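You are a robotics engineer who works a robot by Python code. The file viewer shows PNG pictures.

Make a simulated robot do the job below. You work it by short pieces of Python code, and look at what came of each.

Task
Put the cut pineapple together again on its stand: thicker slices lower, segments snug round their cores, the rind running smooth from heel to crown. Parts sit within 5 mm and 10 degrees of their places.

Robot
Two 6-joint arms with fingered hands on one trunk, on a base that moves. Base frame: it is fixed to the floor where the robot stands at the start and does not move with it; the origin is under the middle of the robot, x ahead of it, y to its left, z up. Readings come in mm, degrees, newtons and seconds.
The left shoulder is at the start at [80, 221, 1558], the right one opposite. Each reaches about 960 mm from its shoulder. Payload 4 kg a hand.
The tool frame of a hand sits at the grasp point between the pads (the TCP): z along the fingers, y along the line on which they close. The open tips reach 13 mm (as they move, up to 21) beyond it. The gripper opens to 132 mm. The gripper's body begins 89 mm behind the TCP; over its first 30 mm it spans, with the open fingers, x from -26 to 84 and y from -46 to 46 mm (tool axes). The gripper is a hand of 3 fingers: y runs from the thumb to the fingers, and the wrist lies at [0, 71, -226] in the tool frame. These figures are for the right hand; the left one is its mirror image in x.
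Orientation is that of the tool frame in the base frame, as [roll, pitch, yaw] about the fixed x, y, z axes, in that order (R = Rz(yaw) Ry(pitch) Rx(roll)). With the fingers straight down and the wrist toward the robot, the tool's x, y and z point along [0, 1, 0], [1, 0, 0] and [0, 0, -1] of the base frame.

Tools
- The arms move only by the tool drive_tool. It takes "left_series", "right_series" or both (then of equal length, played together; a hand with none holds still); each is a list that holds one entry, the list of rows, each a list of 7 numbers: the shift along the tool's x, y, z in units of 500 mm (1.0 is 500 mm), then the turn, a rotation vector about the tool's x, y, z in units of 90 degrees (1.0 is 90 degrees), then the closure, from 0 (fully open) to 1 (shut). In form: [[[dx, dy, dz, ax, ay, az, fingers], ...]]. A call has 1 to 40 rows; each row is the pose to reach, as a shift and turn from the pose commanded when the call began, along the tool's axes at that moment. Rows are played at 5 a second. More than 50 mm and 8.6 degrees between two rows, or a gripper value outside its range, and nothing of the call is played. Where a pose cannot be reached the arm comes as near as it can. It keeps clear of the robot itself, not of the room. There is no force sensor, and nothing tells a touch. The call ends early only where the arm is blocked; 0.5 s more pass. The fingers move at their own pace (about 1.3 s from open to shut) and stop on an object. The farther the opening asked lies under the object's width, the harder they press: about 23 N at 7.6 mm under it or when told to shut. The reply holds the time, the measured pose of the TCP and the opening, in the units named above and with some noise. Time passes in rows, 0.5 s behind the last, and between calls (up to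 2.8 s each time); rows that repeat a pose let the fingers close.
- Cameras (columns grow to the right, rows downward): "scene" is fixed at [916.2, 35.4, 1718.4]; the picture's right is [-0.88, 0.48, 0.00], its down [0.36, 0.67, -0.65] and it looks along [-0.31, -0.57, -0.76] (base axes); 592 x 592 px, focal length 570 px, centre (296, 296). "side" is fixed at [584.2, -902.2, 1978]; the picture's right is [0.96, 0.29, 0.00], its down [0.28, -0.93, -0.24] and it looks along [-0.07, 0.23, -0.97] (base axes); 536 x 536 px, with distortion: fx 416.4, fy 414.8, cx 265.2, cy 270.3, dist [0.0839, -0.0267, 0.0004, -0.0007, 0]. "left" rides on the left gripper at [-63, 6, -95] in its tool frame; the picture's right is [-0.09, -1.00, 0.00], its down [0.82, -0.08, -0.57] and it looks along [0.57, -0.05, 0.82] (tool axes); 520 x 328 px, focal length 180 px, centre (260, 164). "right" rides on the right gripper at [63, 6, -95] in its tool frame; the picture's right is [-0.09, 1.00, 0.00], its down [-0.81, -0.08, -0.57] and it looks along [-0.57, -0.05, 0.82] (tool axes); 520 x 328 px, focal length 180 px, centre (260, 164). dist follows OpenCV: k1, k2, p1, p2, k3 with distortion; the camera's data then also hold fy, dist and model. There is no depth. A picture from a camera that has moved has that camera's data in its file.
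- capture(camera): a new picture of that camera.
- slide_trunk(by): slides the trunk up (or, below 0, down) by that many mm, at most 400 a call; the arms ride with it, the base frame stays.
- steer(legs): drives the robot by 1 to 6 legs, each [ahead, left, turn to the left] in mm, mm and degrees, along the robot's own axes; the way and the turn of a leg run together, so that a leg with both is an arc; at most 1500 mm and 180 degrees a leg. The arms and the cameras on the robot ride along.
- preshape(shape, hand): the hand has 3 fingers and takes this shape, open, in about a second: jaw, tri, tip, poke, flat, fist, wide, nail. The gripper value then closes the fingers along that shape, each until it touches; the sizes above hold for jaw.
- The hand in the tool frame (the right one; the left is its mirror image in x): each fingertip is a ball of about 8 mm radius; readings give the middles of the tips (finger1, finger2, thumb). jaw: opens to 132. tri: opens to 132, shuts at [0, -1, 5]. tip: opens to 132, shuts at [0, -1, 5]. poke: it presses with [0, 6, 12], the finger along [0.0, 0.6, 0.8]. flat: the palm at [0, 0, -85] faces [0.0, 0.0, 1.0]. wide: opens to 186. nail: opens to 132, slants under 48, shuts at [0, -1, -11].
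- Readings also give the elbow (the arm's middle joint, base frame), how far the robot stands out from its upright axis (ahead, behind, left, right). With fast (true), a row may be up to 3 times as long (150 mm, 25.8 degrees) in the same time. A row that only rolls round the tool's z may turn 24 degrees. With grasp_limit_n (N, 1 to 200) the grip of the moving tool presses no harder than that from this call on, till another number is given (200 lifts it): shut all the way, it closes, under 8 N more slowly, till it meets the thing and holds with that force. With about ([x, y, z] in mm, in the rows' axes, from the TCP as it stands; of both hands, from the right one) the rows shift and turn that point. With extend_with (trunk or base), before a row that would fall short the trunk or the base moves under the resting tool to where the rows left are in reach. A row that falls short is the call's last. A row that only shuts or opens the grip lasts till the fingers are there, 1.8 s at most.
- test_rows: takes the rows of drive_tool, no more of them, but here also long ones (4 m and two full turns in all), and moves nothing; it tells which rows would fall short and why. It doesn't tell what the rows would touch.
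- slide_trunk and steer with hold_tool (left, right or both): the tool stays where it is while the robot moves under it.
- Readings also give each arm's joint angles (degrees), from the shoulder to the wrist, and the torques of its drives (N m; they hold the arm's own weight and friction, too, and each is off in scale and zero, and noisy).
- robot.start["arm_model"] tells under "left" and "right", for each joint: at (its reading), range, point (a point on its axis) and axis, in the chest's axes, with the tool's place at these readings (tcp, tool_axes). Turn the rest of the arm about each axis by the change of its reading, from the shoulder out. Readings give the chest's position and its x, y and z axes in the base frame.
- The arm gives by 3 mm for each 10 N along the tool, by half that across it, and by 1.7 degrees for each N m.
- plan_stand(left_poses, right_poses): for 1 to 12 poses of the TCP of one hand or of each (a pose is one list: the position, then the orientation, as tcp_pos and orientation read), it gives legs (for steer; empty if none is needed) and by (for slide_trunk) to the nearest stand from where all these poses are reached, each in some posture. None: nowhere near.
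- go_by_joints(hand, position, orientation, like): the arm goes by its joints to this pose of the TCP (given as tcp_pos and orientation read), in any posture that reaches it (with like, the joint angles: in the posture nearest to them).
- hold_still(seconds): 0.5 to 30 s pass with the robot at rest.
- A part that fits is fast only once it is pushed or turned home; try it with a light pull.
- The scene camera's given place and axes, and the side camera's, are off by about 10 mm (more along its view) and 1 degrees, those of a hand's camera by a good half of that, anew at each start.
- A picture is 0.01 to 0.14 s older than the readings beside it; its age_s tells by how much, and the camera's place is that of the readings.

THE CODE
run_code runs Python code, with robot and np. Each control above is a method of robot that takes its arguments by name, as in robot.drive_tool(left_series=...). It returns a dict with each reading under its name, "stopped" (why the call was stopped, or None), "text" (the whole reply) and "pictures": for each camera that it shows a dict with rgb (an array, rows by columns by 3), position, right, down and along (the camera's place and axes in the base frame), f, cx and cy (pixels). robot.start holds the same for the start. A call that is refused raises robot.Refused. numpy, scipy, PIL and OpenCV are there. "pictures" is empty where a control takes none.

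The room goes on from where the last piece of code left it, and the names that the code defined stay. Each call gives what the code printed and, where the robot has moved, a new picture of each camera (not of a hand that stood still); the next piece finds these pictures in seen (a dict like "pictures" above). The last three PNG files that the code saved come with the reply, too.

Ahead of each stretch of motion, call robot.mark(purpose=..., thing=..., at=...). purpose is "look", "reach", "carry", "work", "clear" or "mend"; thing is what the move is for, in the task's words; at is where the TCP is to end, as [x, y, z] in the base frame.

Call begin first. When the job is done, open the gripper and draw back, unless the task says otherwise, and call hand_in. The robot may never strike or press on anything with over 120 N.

Request:
begin()

```text
The code runs in /workdir/runs/start0.
clock: 0.0
left_tcp_pos: [566.2, -39.4, 967.6]
left_orientation: [-179.8, 0.0, 90.0]
left_gripper_width: 131.8
left_shape: jaw
left_fingertips: [[-11.5, 74.5, 5.5], [11.8, 73.9, 5.4], [-0.1, -75.4, 4.1]]
left_joint angles: [-25.2, 44.4, 0.0, 31.2, 17.1, -111.7, 26.4]
left_joint torques: [-2.83, 21.64, 0.63, 4.18, 0.36, -0.5, -0.12]
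left_elbow: [343.6, 96.6, 1317.1]
right_tcp_pos: [601.7, -222.5, 941.2]
right_orientation: [-180.0, 0.0, 90.0]
right_gripper_width: 131.7
right_shape: jaw
right_fingertips: [[11.7, 74.4, 5.1], [-12.0, 73.2, 5.2], [0.4, -74.8, 3.6]]
right_joint angles: [0.0, 38.8, 0.0, 37.3, 0.0, -115.9, 0.0]
right_joint torques: [-0.54, 19.08, 0.19, 7.63, -0.27, -0.35, -0.27]
right_elbow: [345.7, -218.4, 1292.4]
trunk travel left (down, up): [-811.0, 29.0]
robot x, y, heading: [-0.1, 1.2, -0.2]
stands out: [726.0, 290.0, 315.0, 294.0]
chest position: [5.6, -1.1, 1557.5]
chest axes: [[1.0, 0.0, -0.0035], [0.0, 1.0, 0.0008], [0.0035, -0.0008, 1.0]]
at 0 s; pictures: scene, right, left, side
```

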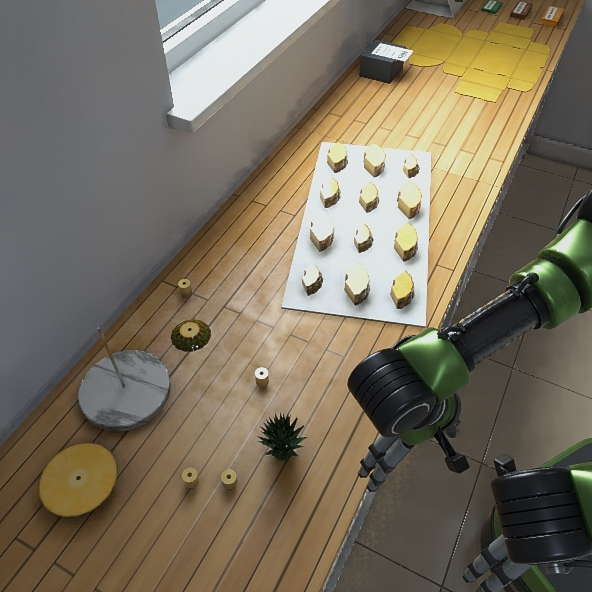

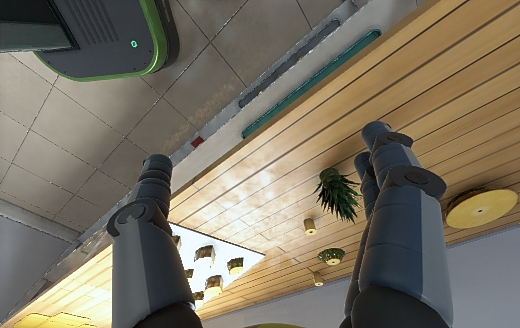

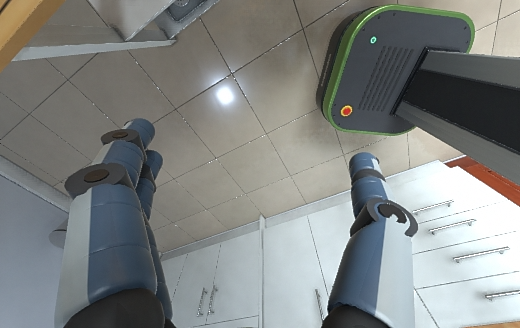

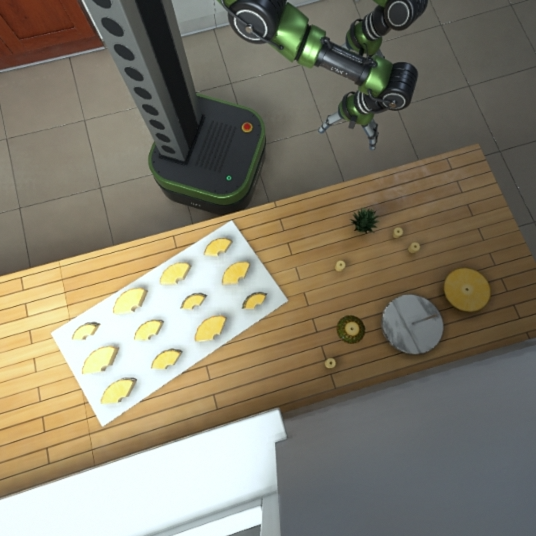

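```python
import numpy as np, cv2
from PIL import Image
st=robot.start
print(st.keys())
print(st['text'] if 'text' in st else '')
for k,p in st['pictures'].items():
    print(k,{a:(b if a!='rgb' else b.shape) for a,b in p.items()})
print(st['arm_model'])
def crop(rgb,x0,y0,x1,y1,s,name):
    im=Image.fromarray(rgb[y0:y1,x0:x1]).resize((int((x1-x0)*s),int((y1-y0)*s)),Image.BICUBIC); im.save(name)
P=st['pictures']
crop(P['scene']['rgb'],20,260,330,530,4,'a.png')
crop(P['scene']['rgb'],270,130,450,335,5,'b.png')
crop(P['side']['rgb'],300,190,510,390,5,'c.png')
```

```text
dict_keys(['stopped', 'text', 'clock', 'left_tcp_pos', 'left_orientation', 'left_gripper_width', 'left_shape', 'left_fingertips', 'left_joint angles', 'left_joint torques', 'left_elbow', 'right_tcp_pos', 'right_orientation', 'right_gripper_width', 'right_shape', 'right_fingertips', 'right_joint angles', 'right_joint torques', 'right_elbow', 'trunk travel left (down, up)', 'robot x, y, heading', 'stands out', 'chest position', 'chest axes', 'pictures', 'arm_model'])
clock: 0.0
left_tcp_pos: [566.2, -39.4, 967.6]
left_orientation: [-179.8, 0.0, 90.0]
left_gripper_width: 131.8
left_shape: jaw
left_fingertips: [[-11.5, 74.5, 5.5], [11.8, 73.9, 5.4], [-0.1, -75.4, 4.1]]
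left_joint angles: [-25.2, 44.4, 0.0, 31.2, 17.1, -111.7, 26.4]
left_joint torques: [-2.83, 21.64, 0.63, 4.18, 0.36, -0.5, -0.12]
left_elbow: [343.6, 96.6, 1317.1]
right_tcp_pos: [601.7, -222.5, 941.2]
right_orientation: [-180.0, 0.0, 90.0]
right_gripper_width: 131.7
right_shape: jaw
right_fingertips: [[11.7, 74.4, 5.1], [-12.0, 73.2, 5.2], [0.4, -74.8, 3.6]]
right_joint angles: [0.0, 38.8, 0.0, 37.3, 0.0, -115.9, 0.0]
right_joint torques: [-0.54, 19.08, 0.19, 7.63, -0.27, -0.35, -0.27]
right_elbow: [345.7, -218.4, 1292.4]
trunk travel left (down, up): [-811.0, 29.0]
robot x, y, heading: [-0.1, 1.2, -0.2]
stands out: [726.0, 290.0, 315.0, 294.0]
chest position: [5.6, -1.1, 1557.5]
chest axes: [[1.0, 0.0, -0.0035], [0.0, 1.0, 0.0008], [0.0035, -0.0008, 1.0]]
scene {'position': array([ 916.2,   35.4, 1718.4]), 'right': array([-0.8783,  0.4781,  0.    ]), 'down': array([ 0.363 ,  0.6669, -0.6508]), 'along': array([-0.3111, -0.5716, -0.7593]), 'f': 570.3, 'cx': 296.0, 'cy': 296.0, 'age_s': 0.104, 'rgb': (592, 592, 3)}
right {'position': array([ 606.5, -159.7, 1036.3]), 'right': array([ 0.9958, -0.0917, -0.0024]), 'down': array([-0.0738, -0.8156,  0.5738]), 'along': array([-0.0545, -0.5712, -0.819 ]), 'f': 179.6, 'cx': 260.0, 'cy': 164.0, 'age_s': 0.021, 'rgb': (328, 520, 3)}
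left {'position': array([ 572.8, -103.2, 1061.4]), 'right': array([-0.9956, -0.0932,  0.0023]), 'down': array([-0.0748,  0.8144,  0.5755]), 'along': array([-0.0554,  0.5729, -0.8178]), 'f': 179.6, 'cx': 260.0, 'cy': 164.0, 'age_s': 0.037, 'rgb': (328, 520, 3)}
side {'position': array([ 584.2, -902.2, 1978. ]), 'right': array([0.9561, 0.2931, 0.    ]), 'down': array([ 0.2847, -0.9287, -0.2374]), 'along': array([-0.0696,  0.227 , -0.9714]), 'f': 416.4, 'cx': 265.2, 'cy': 270.3, 'fy': 414.8, 'dist': array([ 0.0839, -0.0267,  0.0004, -0.0007,  0.    ]), 'model': 'radial', 'age_s': 0.107, 'rgb': (536, 536, 3)}
{'left': {'at': [-25.22, 44.4, 0.0, 31.16, 17.08, -111.74, 26.35], 'range': [[-107.0, 107.0], [-66.0, 124.0], [0.0, 0.0], [2.0, 147.0], [-164.0, 164.0], [-115.0, 115.0], [-172.0, 172.0]], 'point': [[74.2, 222.1, 103.8], [74.5, 222.0, 0.2], [146.0, 188.4, -79.9], [337.3, 98.5, -240.1], [424.8, 57.3, -303.8], [628.8, -38.7, -361.0], [584.1, -38.7, -414.9]], 'axis': [[-0.0035, 0.0008, 1.0], [-0.4261, -0.9047, -0.0008], [0.0, 0.0, 0.0], [-0.4261, -0.9047, -0.0008], [-0.877, 0.4128, 0.246], [-0.342, -0.8958, 0.2839], [0.6384, 0.0002, 0.7697]], 'slides': [False, False, False, False, False, False, False], 'tcp': [559.4, -38.8, -587.0], 'tool_axes': [[0.0004, 1.0, -0.0006], [1.0, -0.0004, 0.0057], [0.0057, -0.0006, -1.0]]}, 'right': {'at': [0.0, 38.78, 0.0, 37.27, 0.0, -115.92, 0.0], 'range': [[-107.0, 107.0], [-66.0, 124.0], [0.0, 0.0], [2.0, 147.0], [-164.0, 164.0], [-115.0, 115.0], [-172.0, 172.0]], 'point': [[74.2, -219.5, 104.2], [74.5, -219.6, 0.6], [145.3, -219.7, -86.9], [339.9, -219.8, -267.1], [437.2, -219.9, -329.9], [663.1, -220.0, -385.2], [618.4, -220.0, -439.1]], 'axis': [[0.0035, -0.0008, -1.0], [-0.0001, -1.0, 0.0008], [0.0, 0.0, 0.0], [-0.0001, -1.0, 0.0008],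 [0.9714, -0.0002, -0.2376], [0.0, -1.0, 0.0009], [-0.6383, -0.0006, -0.7698]], 'slides': [False, False, False, False, False, False, False], 'tcp': [593.7, -220.1, -611.2], 'tool_axes': [[0.0, 1.0, -0.0009], [1.0, 0.0, 0.0058], [0.0058, -0.0009, -1.0]]}}
at 0 s; pictures: a.png, b.png, c.png
```

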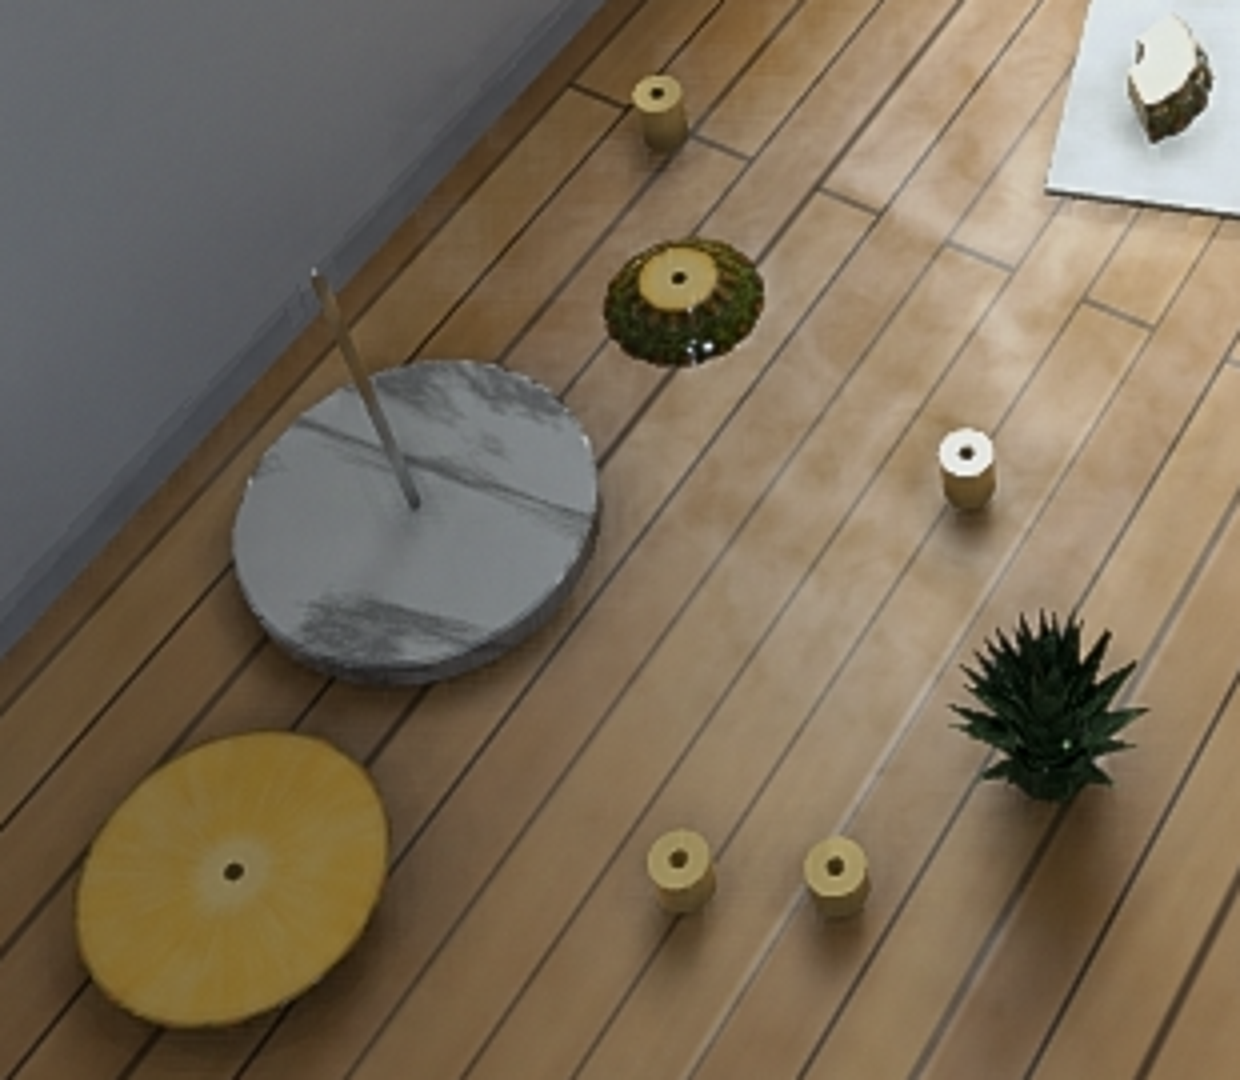

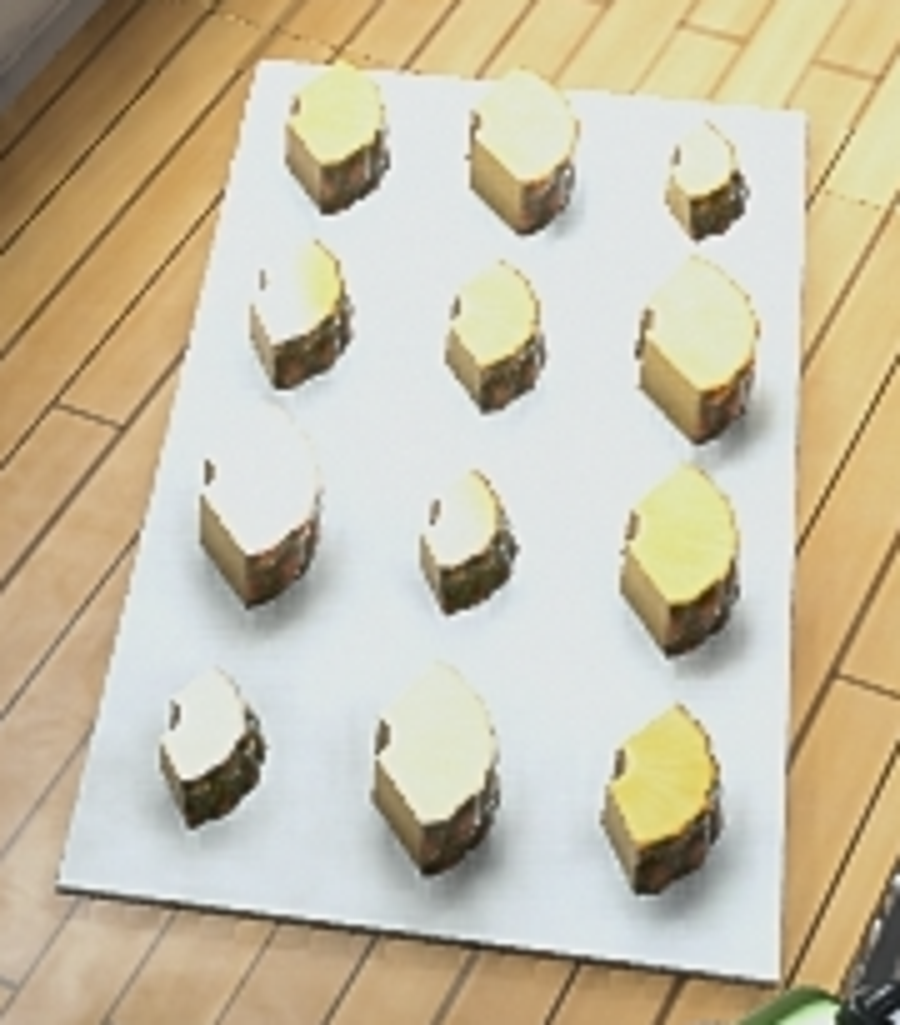

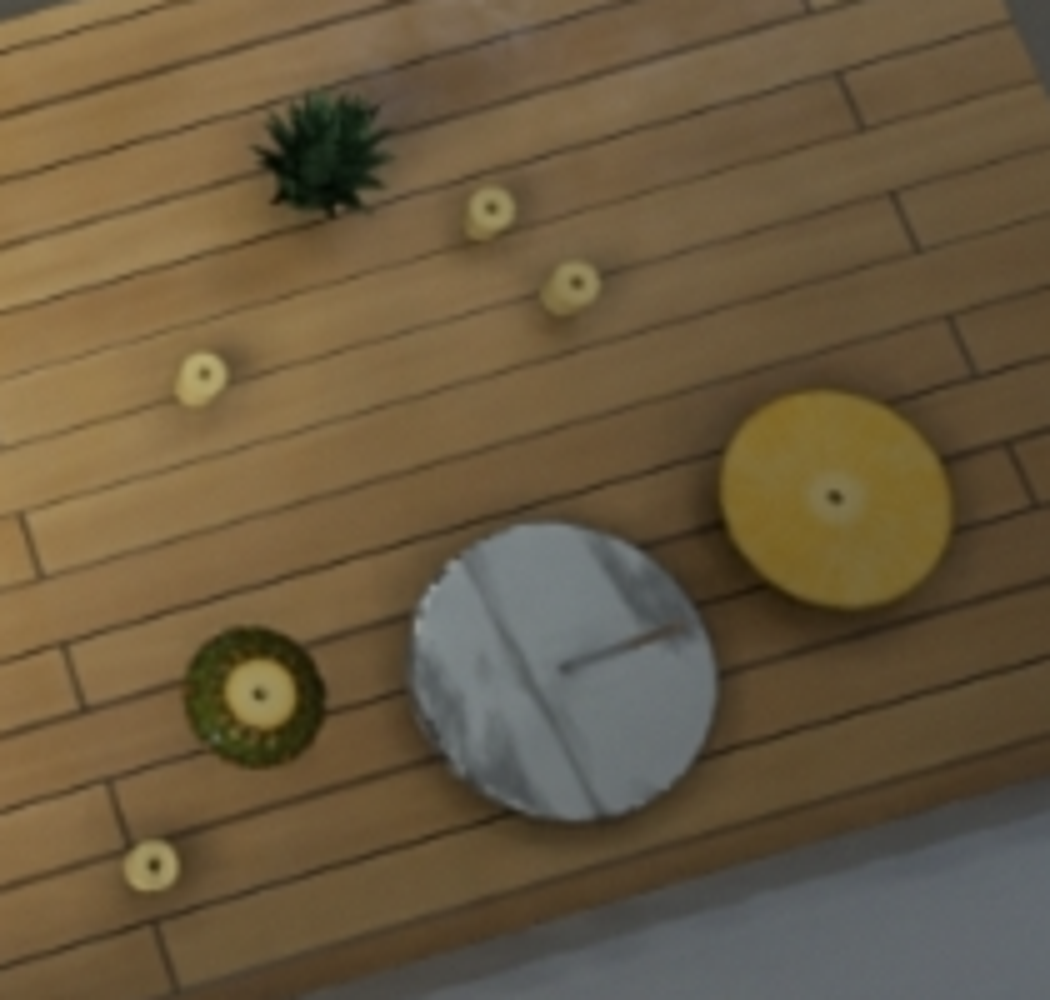

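```python
import time
def cap(cam,n=1):
    out=[]
    for i in range(n):
        r=robot.capture(camera=cam); p=r['pictures'][cam]; out.append(p['rgb'].astype(np.float32))
    p=dict(p); p['avg']=np.mean(out,0); p['sd']=np.std(out,0).mean(); p['r']=r
    return p
t=time.time()
S0=cap('scene',8); D0=cap('side',8); R0=cap('right',4)
print(time.time()-t,S0['sd'],D0['sd'],R0['sd'],R0['r']['clock'])
def crop(rgb,x0,y0,x1,y1,s,name,gain=1.0):
    a=np.clip(rgb[y0:y1,x0:x1]*gain,0,255).astype(np.uint8)
    im=Image.fromarray(a).resize((int((x1-x0)*s),int((y1-y0)*s)),Image.BICUBIC); im.save(name)
crop(D0['avg'],45,210,295,435,5,'a.png')
crop(R0['avg'],160,140,520,328,4,'b.png')
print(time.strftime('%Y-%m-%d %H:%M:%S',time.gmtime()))
```

```text
Traceback (most recent call last):
  File "code2", line 11, in <module>
    print(time.time()-t,S0['sd'],D0['sd'],R0['sd'],R0['r']['clock'])
                                                   ~~~~~~~^^^^^^^^^
KeyError: 'clock'
at 0 s; pictures: none, as the robot has not moved
```

```python
print(S0['sd'],D0['sd'],R0['sd'],R0['r'].keys(), R0['r']['text'])
def crop(rgb,x0,y0,x1,y1,s,name,gain=1.0):
    a=np.clip(rgb[y0:y1,x0:x1]*gain,0,255).astype(np.uint8)
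    im=Image.fromarray(a).resize((int((x1-x0)*s),int((y1-y0)*s)),Image.BICUBIC); im.save(name)
crop(D0['avg'],45,210,295,435,5,'a.png')
crop(R0['avg'],160,140,520,328,4,'b.png')
```

```text
0.6902861 0.6810544 2.3062222 dict_keys(['stopped', 'text', 'taken', 'pictures']) taken
at 0 s; pictures: a.png, b.png
```

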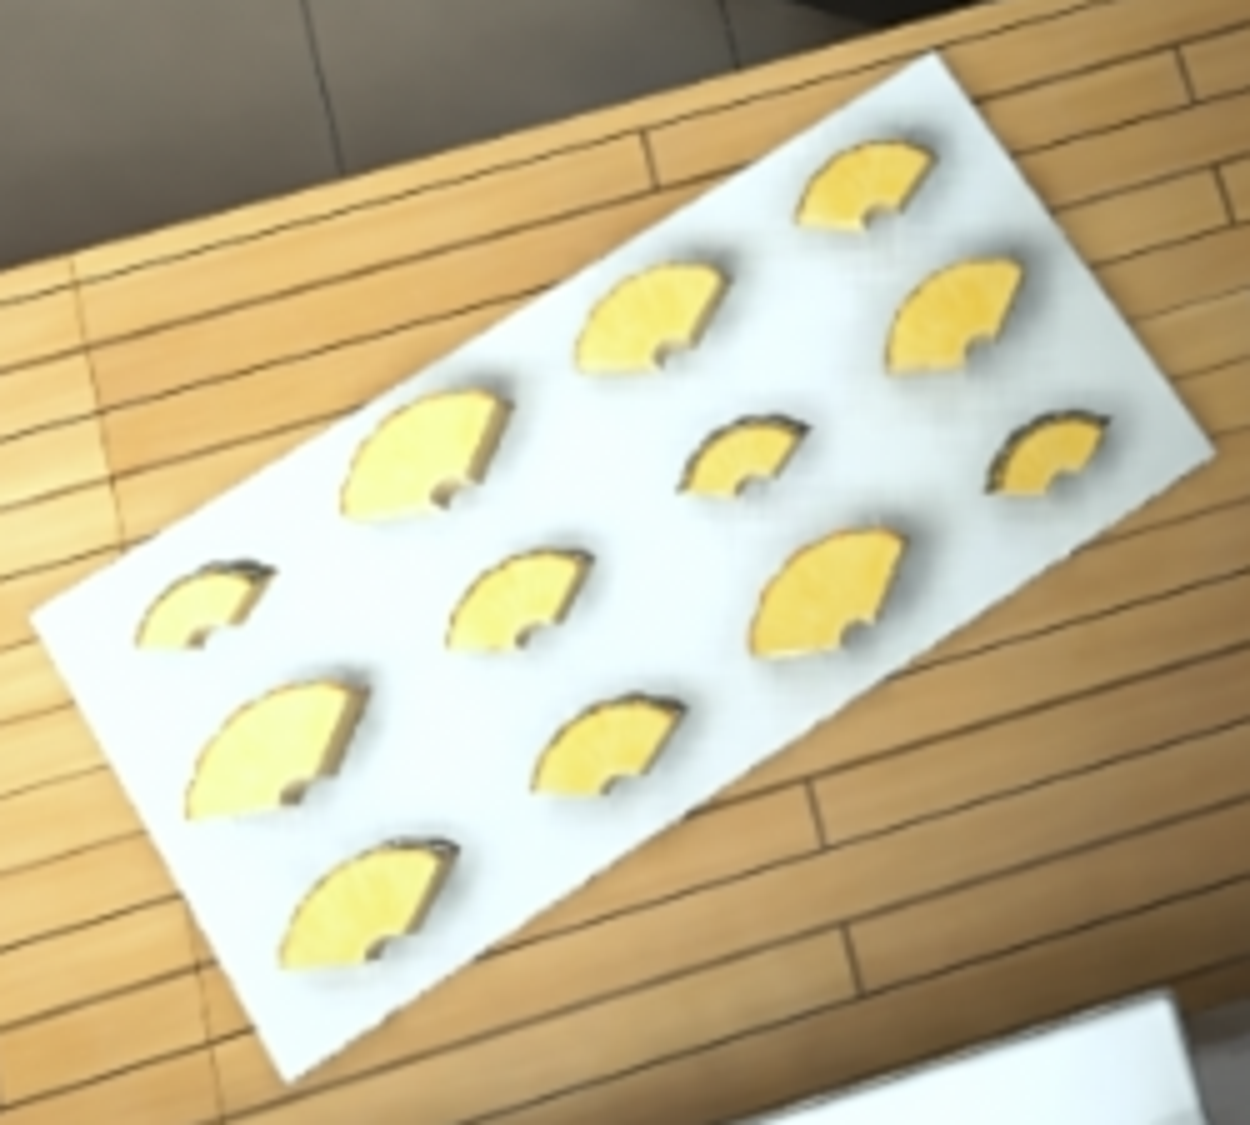

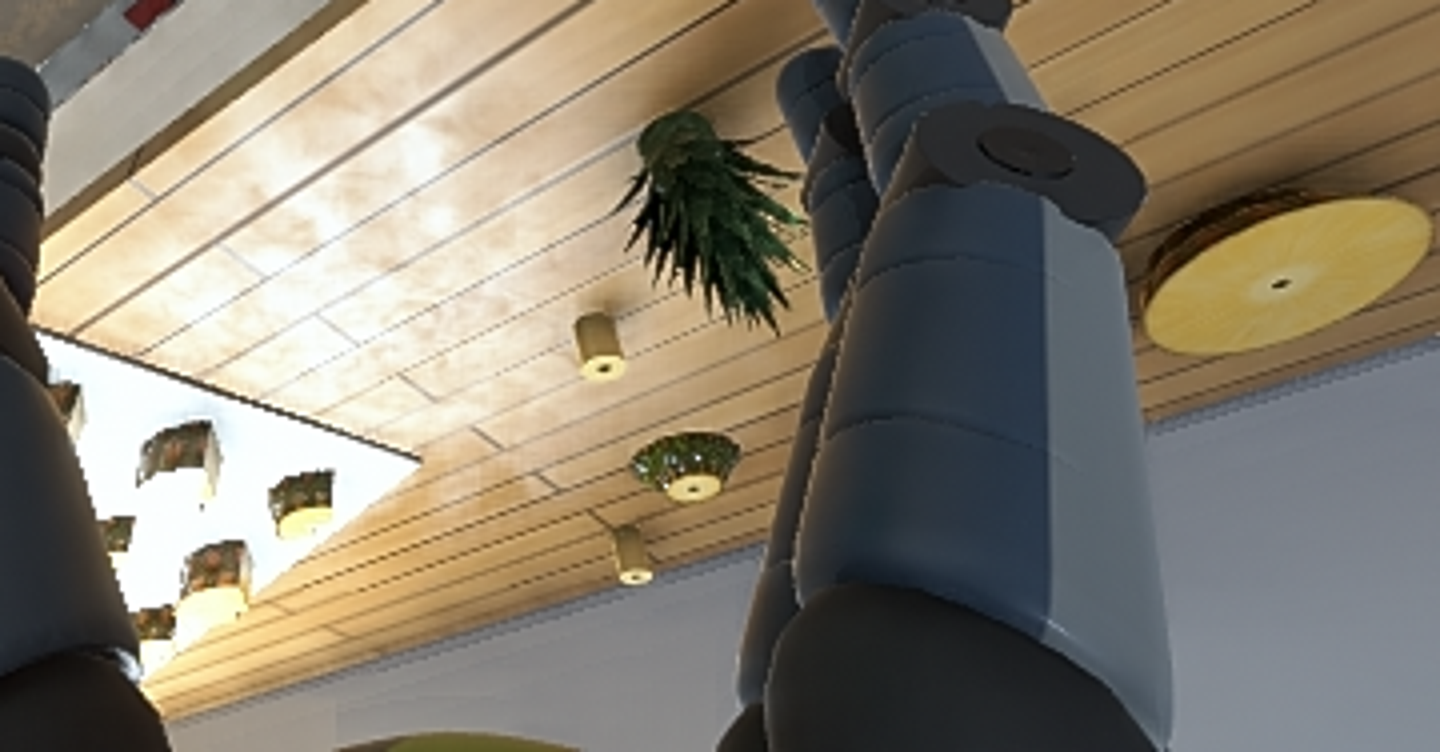

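```python
from scipy.spatial.transform import Rotation as Rot
from scipy.optimize import least_squares
class Cam:
    def __init__(s,p,img=None):
        s.pos=np.array(p['position'],float)
        M=np.stack([p['right'],p['down'],p['along']],1).astype(float)
        U,_,Vt=np.linalg.svd(M); s.R=U@Vt
        s.f=p['f']; s.fy=p.get('fy',p['f']); s.cx=p['cx']; s.cy=p['cy']; s.dist=np.array(p.get('dist',np.zeros(5)),float)
        s.img=p.get('avg',p.get('rgb'))
    def copy(s):
        import copy; return copy.copy(s)
    def adj(s,d):
        c=s.copy(); c.pos=s.pos+s.R@d[:3]; c.R=s.R@Rot.from_rotvec(np.radians(d[3:6])).as_matrix(); return c
    def proj(s,X):
        X=np.asarray(X,float); q=(X-s.pos)@s.R; x=q[...,0]/q[...,2]; y=q[...,1]/q[...,2]
        k1,k2,p1,p2,k3=s.dist; r2=x*x+y*y; g=1+k1*r2+k2*r2**2+k3*r2**3
        xd=x*g+2*p1*x*y+p2*(r2+2*x*x); yd=y*g+p1*(r2+2*y*y)+2*p2*x*y
        return np.stack([s.f*xd+s.cx,s.fy*yd+s.cy],-1)
    def ray(s,uv):
        uv=np.asarray(uv,float); xd=(uv[...,0]-s.cx)/s.f; yd=(uv[...,1]-s.cy)/s.fy; x=xd.copy(); y=yd.copy()
        k1,k2,p1,p2,k3=s.dist
        for i in range(15):
            r2=x*x+y*y; g=1+k1*r2+k2*r2**2+k3*r2**3
            x=(xd-2*p1*x*y-p2*(r2+2*x*x))/g; y=(yd-p1*(r2+2*y*y)-2*p2*x*y)/g
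        d=np.stack([x,y,np.ones_like(x)],-1)@s.R.T
        return d/np.linalg.norm(d,axis=-1,keepdims=True)
    def onz(s,uv,z):
        d=s.ray(uv); t=(z-s.pos[2])/d[...,2]; return s.pos+d*t[...,None]
def tri(obs):
    A=np.zeros((3,3)); b=np.zeros(3)
    for c,uv in obs:
        d=c.ray(uv); M=np.eye(3)-np.outer(d,d); A+=M; b+=M@c.pos
    X=np.linalg.solve(A,b); return X,[np.round(c.proj(X)-uv,1) for c,uv in obs]
cS=Cam(S0); cD=Cam(D0); cR=Cam(R0)
# coordinates: continuous (pixel edges at integers)
sA=lambda x,y:np.array([20+x/4,260+y/4]); sB=lambda x,y:np.array([270+x/5,130+y/5])
dC=lambda x,y:np.array([300+x/5,190+y/5]); dA=lambda x,y:np.array([45+x/5,210+y/5]); rB=lambda x,y:np.array([160+x/4,140+y/4])
pts={'heel':(sA(233,872),dC(835,497),rB(1280,284)),
'sh':(sA(679,278),dC(260,694),rB(693,489)),
'cA':(sA(657,93),dC(154,865),rB(636,577)),
'cB':(sA(966,453),dC(204,374),rB(604,368)),
'cC':(sA(678,859),dC(577,283),None),
'cD':(sA(835,866),dC(491,207),None),
'spb':(sA(415,505),dC(563,670),None),
'spt':(sA(315,272),dC(685,627),None),
'b1':(sB(58,886),dA(1215,455),rB(421,460)),
'b2':(sB(778,978),dA(934,50),None),
'b3':(sB(806,113),dA(30,618),None),
'b4':(sB(257,60),dA(290,1084),None)}
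np.set_printoptions(precision=1,suppress=True,linewidth=160)
for k,v in pts.items():
    X,res=tri([(cS,v[0]),(cD,v[1])]); print(k,X,res, (tri([(cS,v[0]),(cD,v[1]),(cR,v[2])]) if v[2] is not None else ''))
```

```text
heel [1064.1 -500.6  769.1] [array([-6.7,  0.5]), array([-3.8, -1.7])] (array([1060.6, -504.5,  772.4]), [array([-5.8, -3.1]), array([-4.7, -1.1]), array([ 4.1, -2.5])])
sh [ 776.4 -709.2  768.9] [array([-5.5,  0.3]), array([-3.4, -2.3])] (array([ 774. , -710.1,  770.5]), [array([-4.7, -0.9]), array([-4.2, -2.3]), array([ 1.6, -0.7])])
cA [ 741.3 -821.3  785.2] [array([-4.8,  0.2]), array([-3.2, -2.2])] (array([ 739.3, -822.1,  784.6]), [array([-4. , -0.1]), array([-4. , -2.2]), array([ 1.2, -0.1])])
cB [ 696.2 -535.2  777.9] [array([-6.4,  0.8]), array([-3.4, -2.5])] (array([ 694.3, -536.3,  782.3]), [array([-5.9, -1.3]), array([-3.9, -2.8]), array([ 1.6, -1.4])])
cC [ 894.9 -414.2  770. ] [array([-7.2,  0.8]), array([-3.7, -2.1])] 
cD [ 836.4 -380.   767. ] [array([-7.2,  0.8]), array([-3.5, -2.2])] 
spb [ 939.  -644.4  764.9] [array([-5.7,  0.3]), array([-3.5, -2. ])] 
spt [ 936.9 -645.6  948.7] [array([-5.5,  0. ]), array([-3.5, -1.8])] 
b1 [ 576.7 -681.4  754.2] [array([-6. ,  0.8]), array([-3.4, -2.8])] (array([ 575.7, -681.5,  755.9]), [array([-5.6,  0.1]), array([-3.8, -3. ]), array([ 0.8, -0.4])])
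b2 [ 337.2 -486.1  759.8] [array([-7. ,  1.5]), array([-3.4, -3.5])] 
b3 [ -43.5 -967.3  764.5] [array([-5.3,  1.8]), array([-4.2, -3.6])] 
b4 [  197.  -1158.1   766.2] [array([-4. ,  0.9]), array([-3.3, -2.8])]
at 0 s; pictures: none, as the robot has not moved
```

```python
from PIL import ImageDraw
def pose(r,h='right'):
    return np.array(r[h+'_tcp_pos'],float),Rot.from_euler('xyz',r[h+'_orientation'],degrees=True).as_matrix()
def tips(r,h='right'):
    p,R=pose(r,h); return p+np.array(r[h+'_fingertips'])@R.T
def show(c,box,s,name=None,marks=(),lines=(),gain=1.0,gamma=1.0,grid=0):
    x0,y0,x1,y1=[int(v) for v in box]; H,W=c.img.shape[:2]
    x0=max(x0,0);y0=max(y0,0);x1=min(x1,W);y1=min(y1,H)
    a=np.clip(255*(np.clip(c.img[y0:y1,x0:x1]*gain,0,255)/255.)**gamma,0,255).astype(np.uint8)
    im=Image.fromarray(a).resize((int((x1-x0)*s),int((y1-y0)*s)),Image.BICUBIC); d=ImageDraw.Draw(im)
    if grid:
        for x in range((x0//grid+1)*grid,x1,grid): d.line([((x-x0)*s,0),((x-x0)*s,8)],fill=(255,0,255)); d.text(((x-x0)*s+2,8),str(x),fill=(255,0,255))
        for y in range((y0//grid+1)*grid,y1,grid): d.line([(0,(y-y0)*s),(8,(y-y0)*s)],fill=(255,0,255)); d.text((10,(y-y0)*s-5),str(y),fill=(255,0,255))
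    for X in marks:
        u,v=(c.proj(X)-[x0,y0])*s; d.line([(u-5,v),(u+5,v)],fill=(255,0,0)); d.line([(u,v-5),(u,v+5)],fill=(255,0,0))
    for i,L in enumerate(lines):
        uv=(c.proj(L)-[x0,y0])*s; d.line([tuple(q) for q in uv],fill=[(255,0,0),(0,90,255),(255,0,255),(0,255,255)][i%4] if len(lines)<=4 else (255,0,0))
    if name: im.save(name)
    return im
T=list(tips(st))+list(tips(st,'left'))
show(cS,(340,400,592,592),5,'a.png',marks=T,gamma=0.7,grid=20)
show(cD,(305,70,425,160),10,'b.png',marks=T,gamma=0.7,grid=20)
show(cR,(80,100,480,328),3,'c.png',marks=T[:3],gamma=0.7,grid=20)
```

```text
at 0 s; pictures: a.png, b.png, c.png
```

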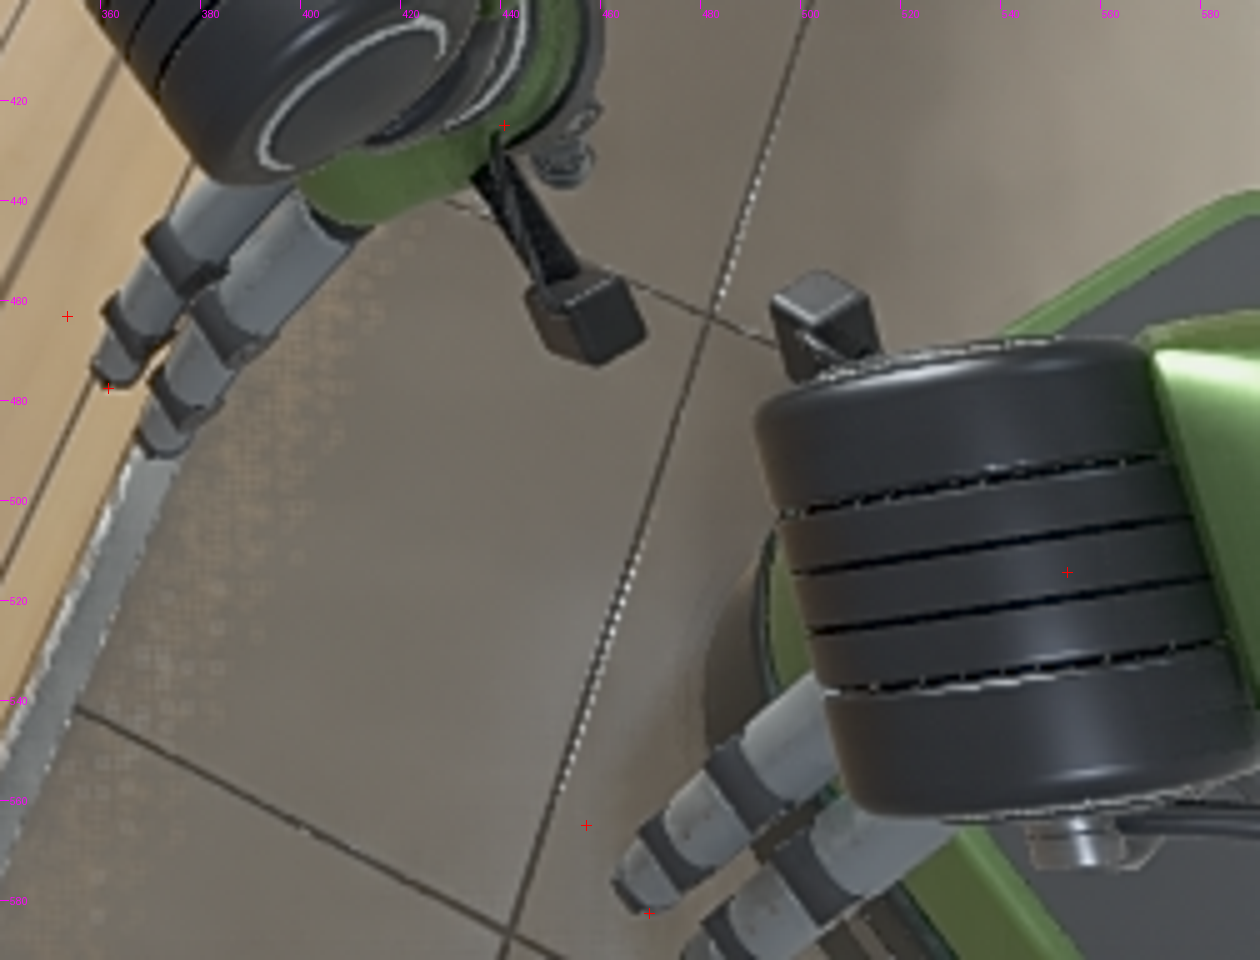

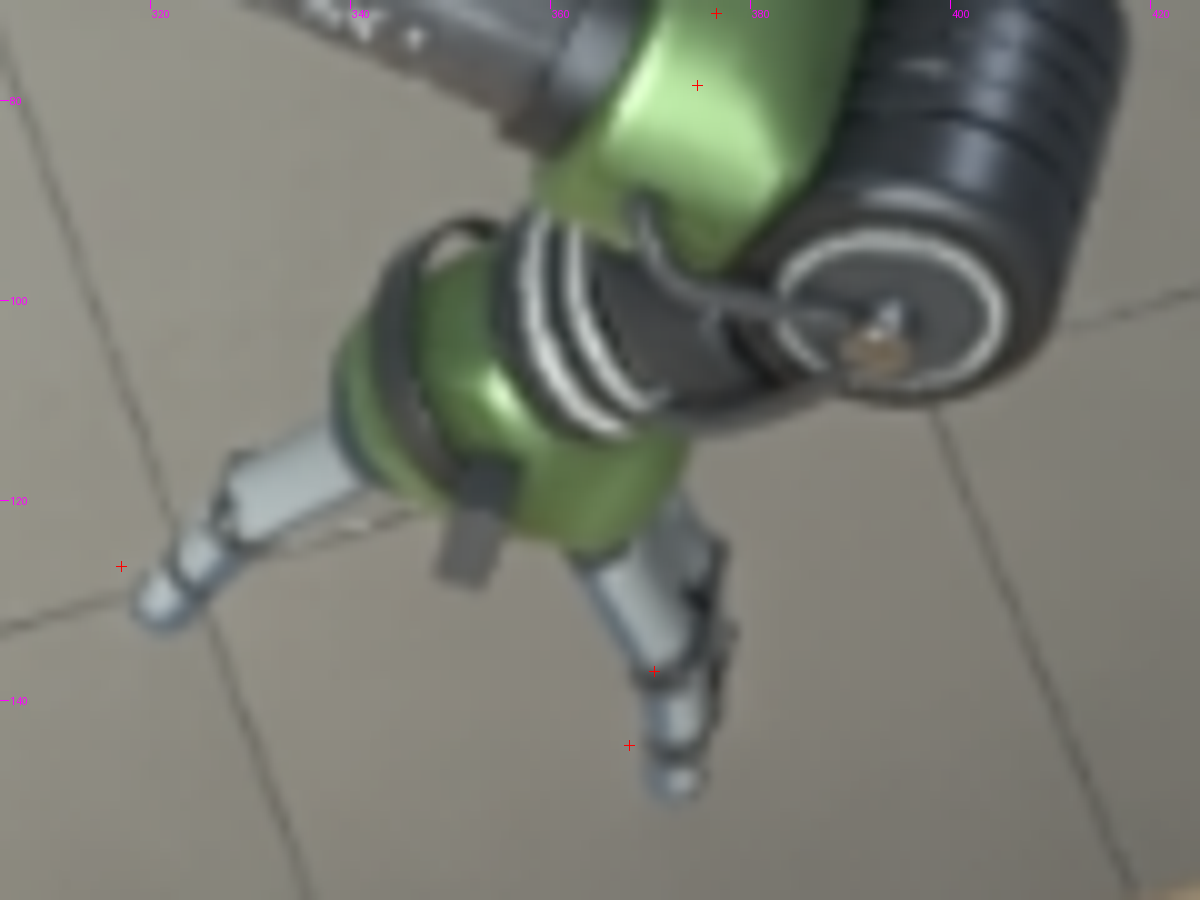

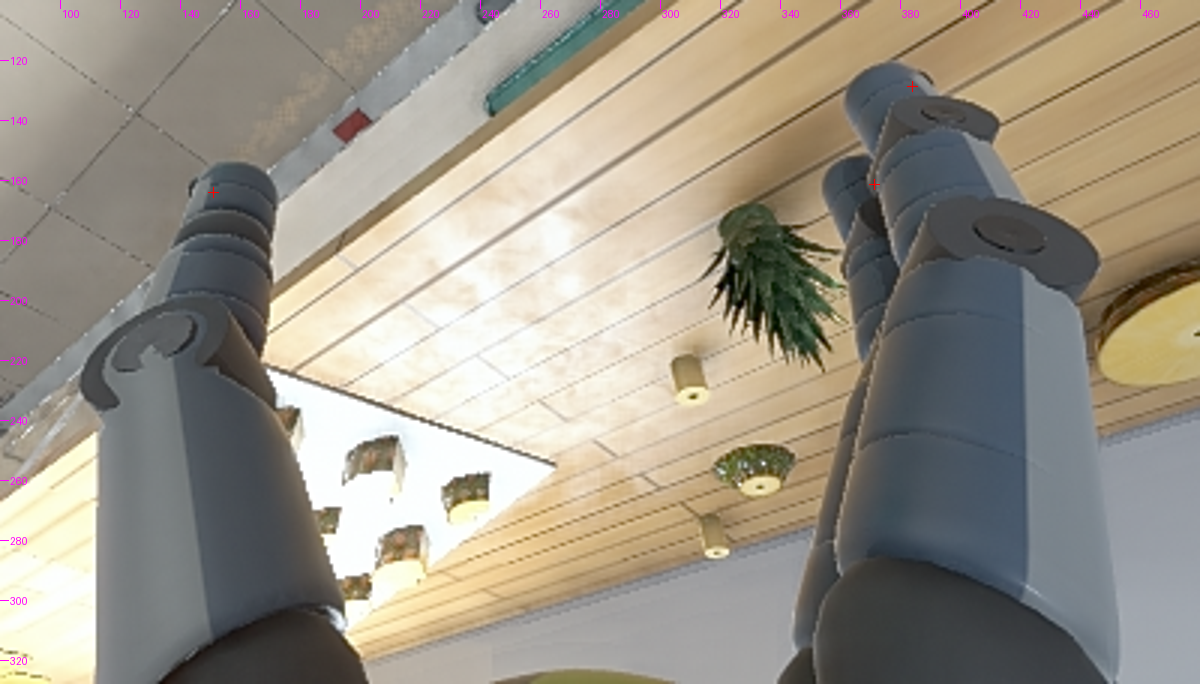

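```python
names=list(pts)
tipobs=[(0,T[1],(363.6,473.2)),(0,T[0],(372.4,487.2)),(0,T[3],(468,577.6)),(1,T[2],(321,130.6)),(1,T[1],(372.6,147.5)),
        (2,T[2],(159.3,165.7)),(2,T[0],(375,133.3)),(2,T[1],(365,162.7))]
X0=np.array([tri([(cS,pts[k][0]),(cD,pts[k][1])])[0] for k in names])
def res(x):
    cs=[cS.adj(x[0:6]),cD.adj(x[6:12]),cR.adj(x[12:18])]; X=x[18:].reshape(-1,3); r=[]
    r+=list(x[0:6]/[7,7,12,.8,.8,.8])+list(x[6:12]/[7,7,12,.8,.8,.8])+list(x[12:18]/[4,4,7,.5,.5,.5])
    for k,P_ in zip(names,X):
        for c,uv in zip(cs,pts[k]):
            if uv is not None: r+=list((c.proj(P_)-uv)/0.35)
    for i,P_,uv in tipobs: r+=list((cs[i].proj(P_)-uv)/(1.0 if i<2 else 2))
    d=dict(zip(names,X)); zb=[d[k][2] for k in('b1','b2','b3','b4')]
    r+=list((zb-np.mean(zb))/0.3)+list((d['spb'][:2]-d['spt'][:2])/0.3)
    return np.array(r)
s=least_squares(res,np.r_[np.zeros(18),X0.ravel()]); x=s.x
print(s.cost,x[:18].reshape(3,6))
W=dict(zip(names,x[18:].reshape(-1,3)))
for k in names: print(k,W[k])
cS1,cD1,cR1=cS.adj(x[0:6]),cD.adj(x[6:12]),cR.adj(x[12:18])
he0=x[12:18].copy()
def rect(c,x0,y0,x1,y1,z,s,img=None):
    xs=x0+(np.arange(int((x1-x0)*s))+.5)/s; ys=y1-(np.arange(int((y1-y0)*s))+.5)/s
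    Xg,Yg=np.meshgrid(xs,ys); uv=(c.proj(np.stack([Xg,Yg,np.full_like(Xg,z)],-1))-.5).astype(np.float32)
    return np.clip(cv2.remap((c.img if img is None else img).astype(np.float32),uv[...,0],uv[...,1],cv2.INTER_CUBIC),0,255)
def rectim(c,x0,y0,x1,y1,z,s,name=None,step=100,lines=(),gamma=1):
    im=Image.fromarray((255*(rect(c,x0,y0,x1,y1,z,s)/255)**gamma).astype(np.uint8)); d=ImageDraw.Draw(im)
    if step:
        for X in range(int(np.ceil(x0/step))*step,int(x1),step):
            d.text(((X-x0)*s+2,2),str(X),fill=(255,0,255))
            for Y in range(int(np.ceil(y0/step))*step,int(y1),step):
                u,v=(X-x0)*s,(y1-Y)*s; d.line([(u-3,v),(u+3,v)],fill=(255,0,255)); d.line([(u,v-3),(u,v+3)],fill=(255,0,255))
        for Y in range(int(np.ceil(y0/step))*step,int(y1),step): d.text((2,(y1-Y)*s),str(Y),fill=(255,0,255))
    for L in lines: d.line([((q[0]-x0)*s,(y1-q[1])*s) for q in L],fill=(255,0,0))
    if name: im.save(name)
    return im
rectim(cD1,-200,-1300,1300,0,745,0.8,'a.png'); rectim(cS1,-200,-1300,1300,0,745,0.8,'b.png')
rectim(cD1,-500,-600,1000,700,0,0.7,'c.png')
```

```text
15.200882619036813 [[ -6.6  -9.9  11.3  -0.   -0.3   0.1]
 [  4.2  -0.8 -13.9   0.1  -0.9  -0.3]
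 [ -1.6  -1.9  -9.4  -0.6   0.4  -0. ]]
heel [1056.2 -504.7  785.9]
sh [ 773.7 -713.6  781.1]
cA [ 739.6 -825.8  795.7]
cB [ 693.2 -541.5  790.4]
cC [ 888.9 -420.2  785.9]
cD [ 831.1 -387.   782.3]
spb [ 933.6 -647.7  779.6]
spt [ 933.4 -647.7  961.4]
b1 [ 574.7 -687.7  764.7]
b2 [ 332.9 -496.6  765. ]
b3 [ -50.4 -983.1  764.8]
b4 [  192.8 -1173.6   764.9]
at 0 s; pictures: a.png, b.png, c.png
```

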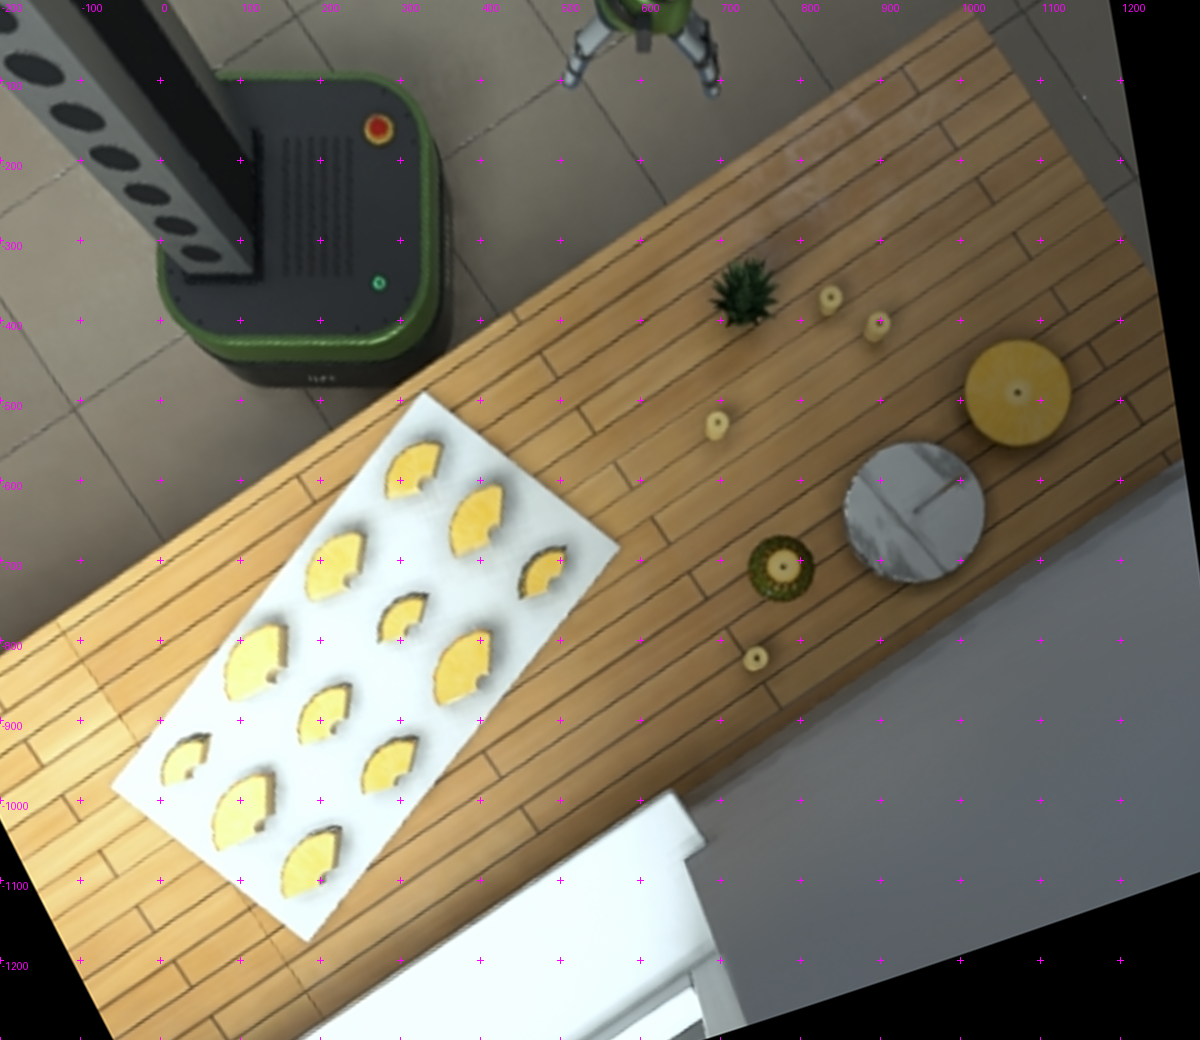

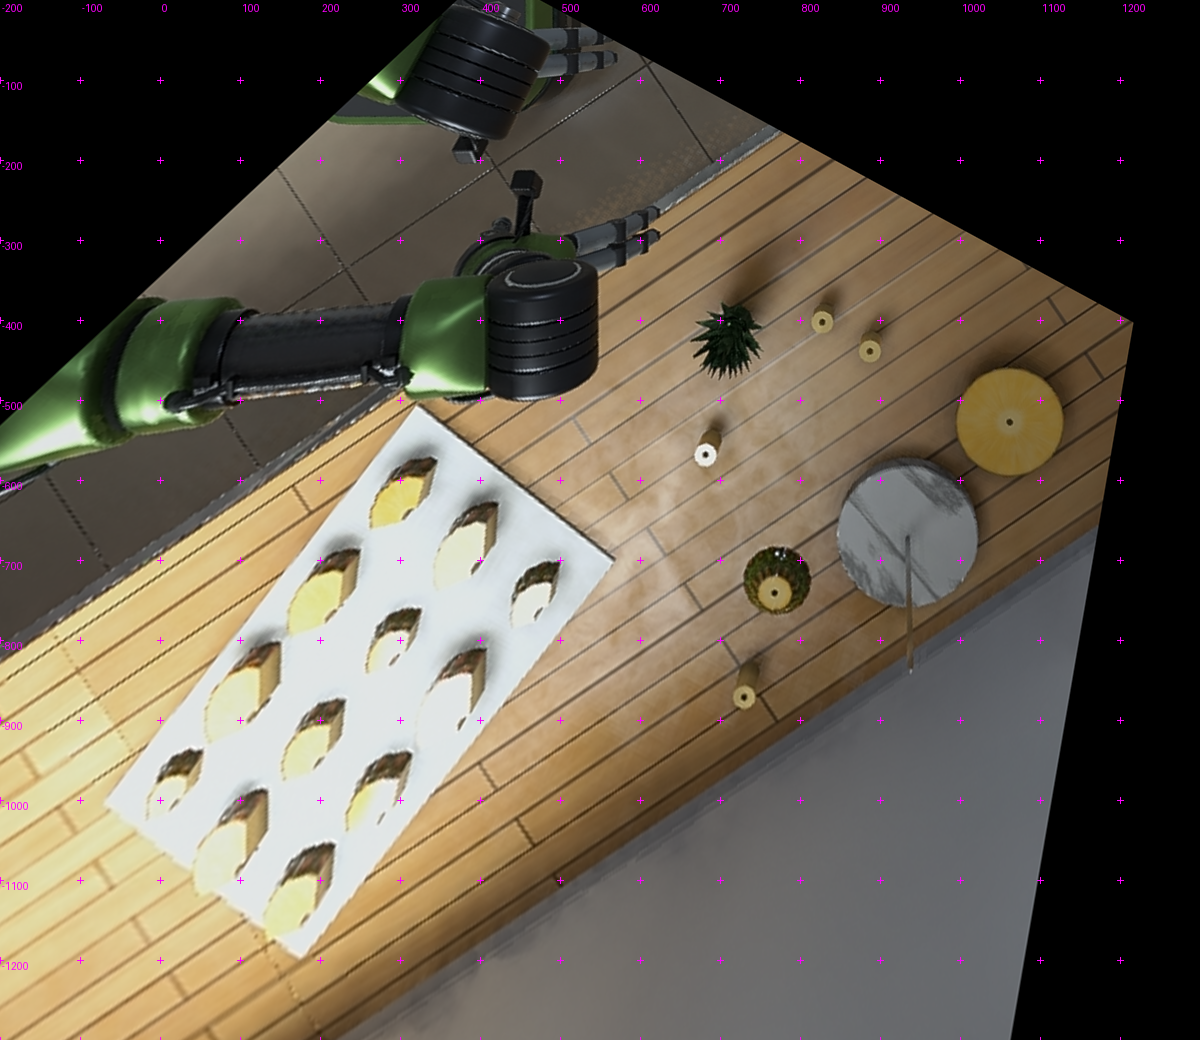

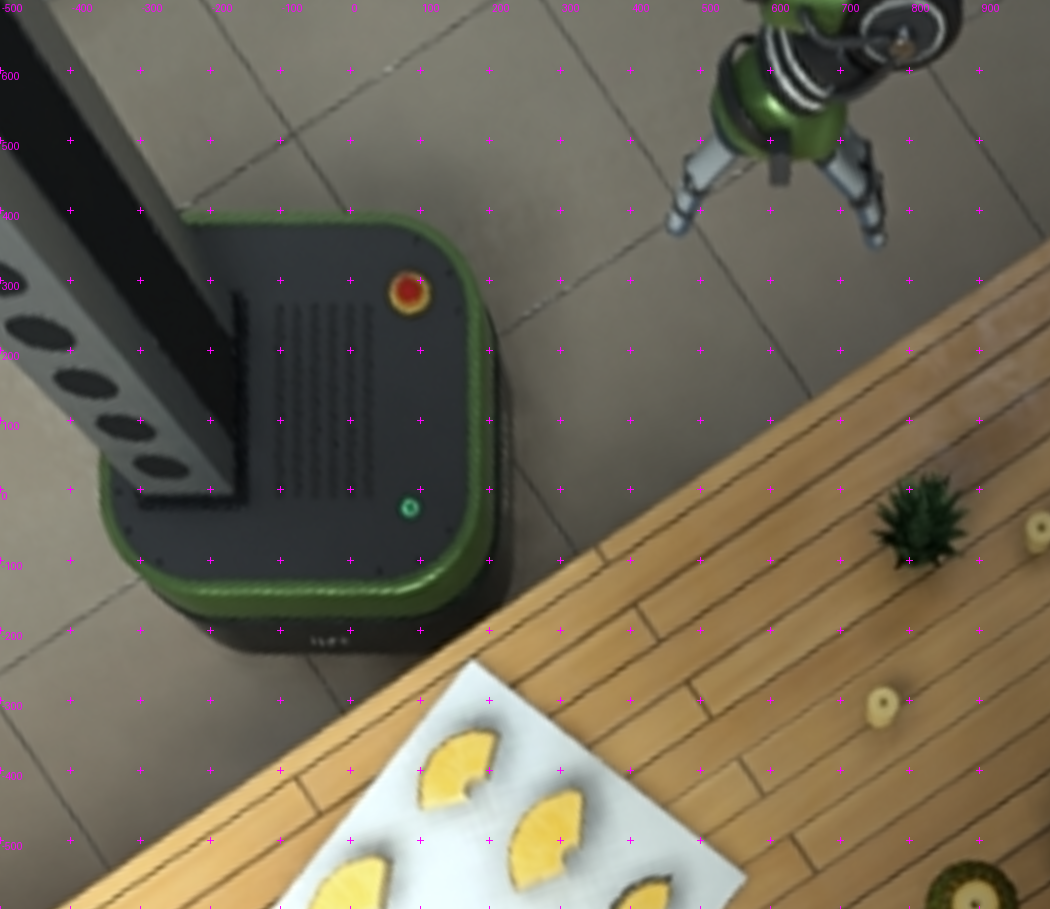

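```python
segs0={0:(320,-590),1:(398,-655),2:(482,-720),3:(222,-712),4:(307,-778),5:(385,-838),6:(126,-832),7:(213,-896),8:(292,-960),9:(40,-952),10:(115,-1015),11:(196,-1078)}
def sheet(ims,cols,name):
    w=max(i.width for i in ims);h=max(i.height for i in ims); rows=(len(ims)+cols-1)//cols
    S=Image.new('RGB',(w*cols,h*rows))
    for i,im in enumerate(ims): S.paste(im,((i%cols)*w,(i//cols)*h))
    S.save(name)
def around(c,X,rad,s,**k):
    u,v=c.proj(X); return show(c,(u-rad,v-rad,u+rad,v+rad),s,**k)
sheet([around(cS1,np.r_[segs0[i],780],25,7,gamma=1.0) for i in range(12)],4,'a.png')
sheet([around(cD1,np.r_[segs0[i],780],22,8) for i in range(12)],4,'b.png')
sheet([around(c,W[k]-[0,0,15],r,s_,gamma=.8) for c,r,s_ in((cS1,16,10),(cD1,10,16)) for k in('cA','cB','cC','cD')],4,'c.png')
```

```text
at 0 s; pictures: a.png, b.png, c.png
```

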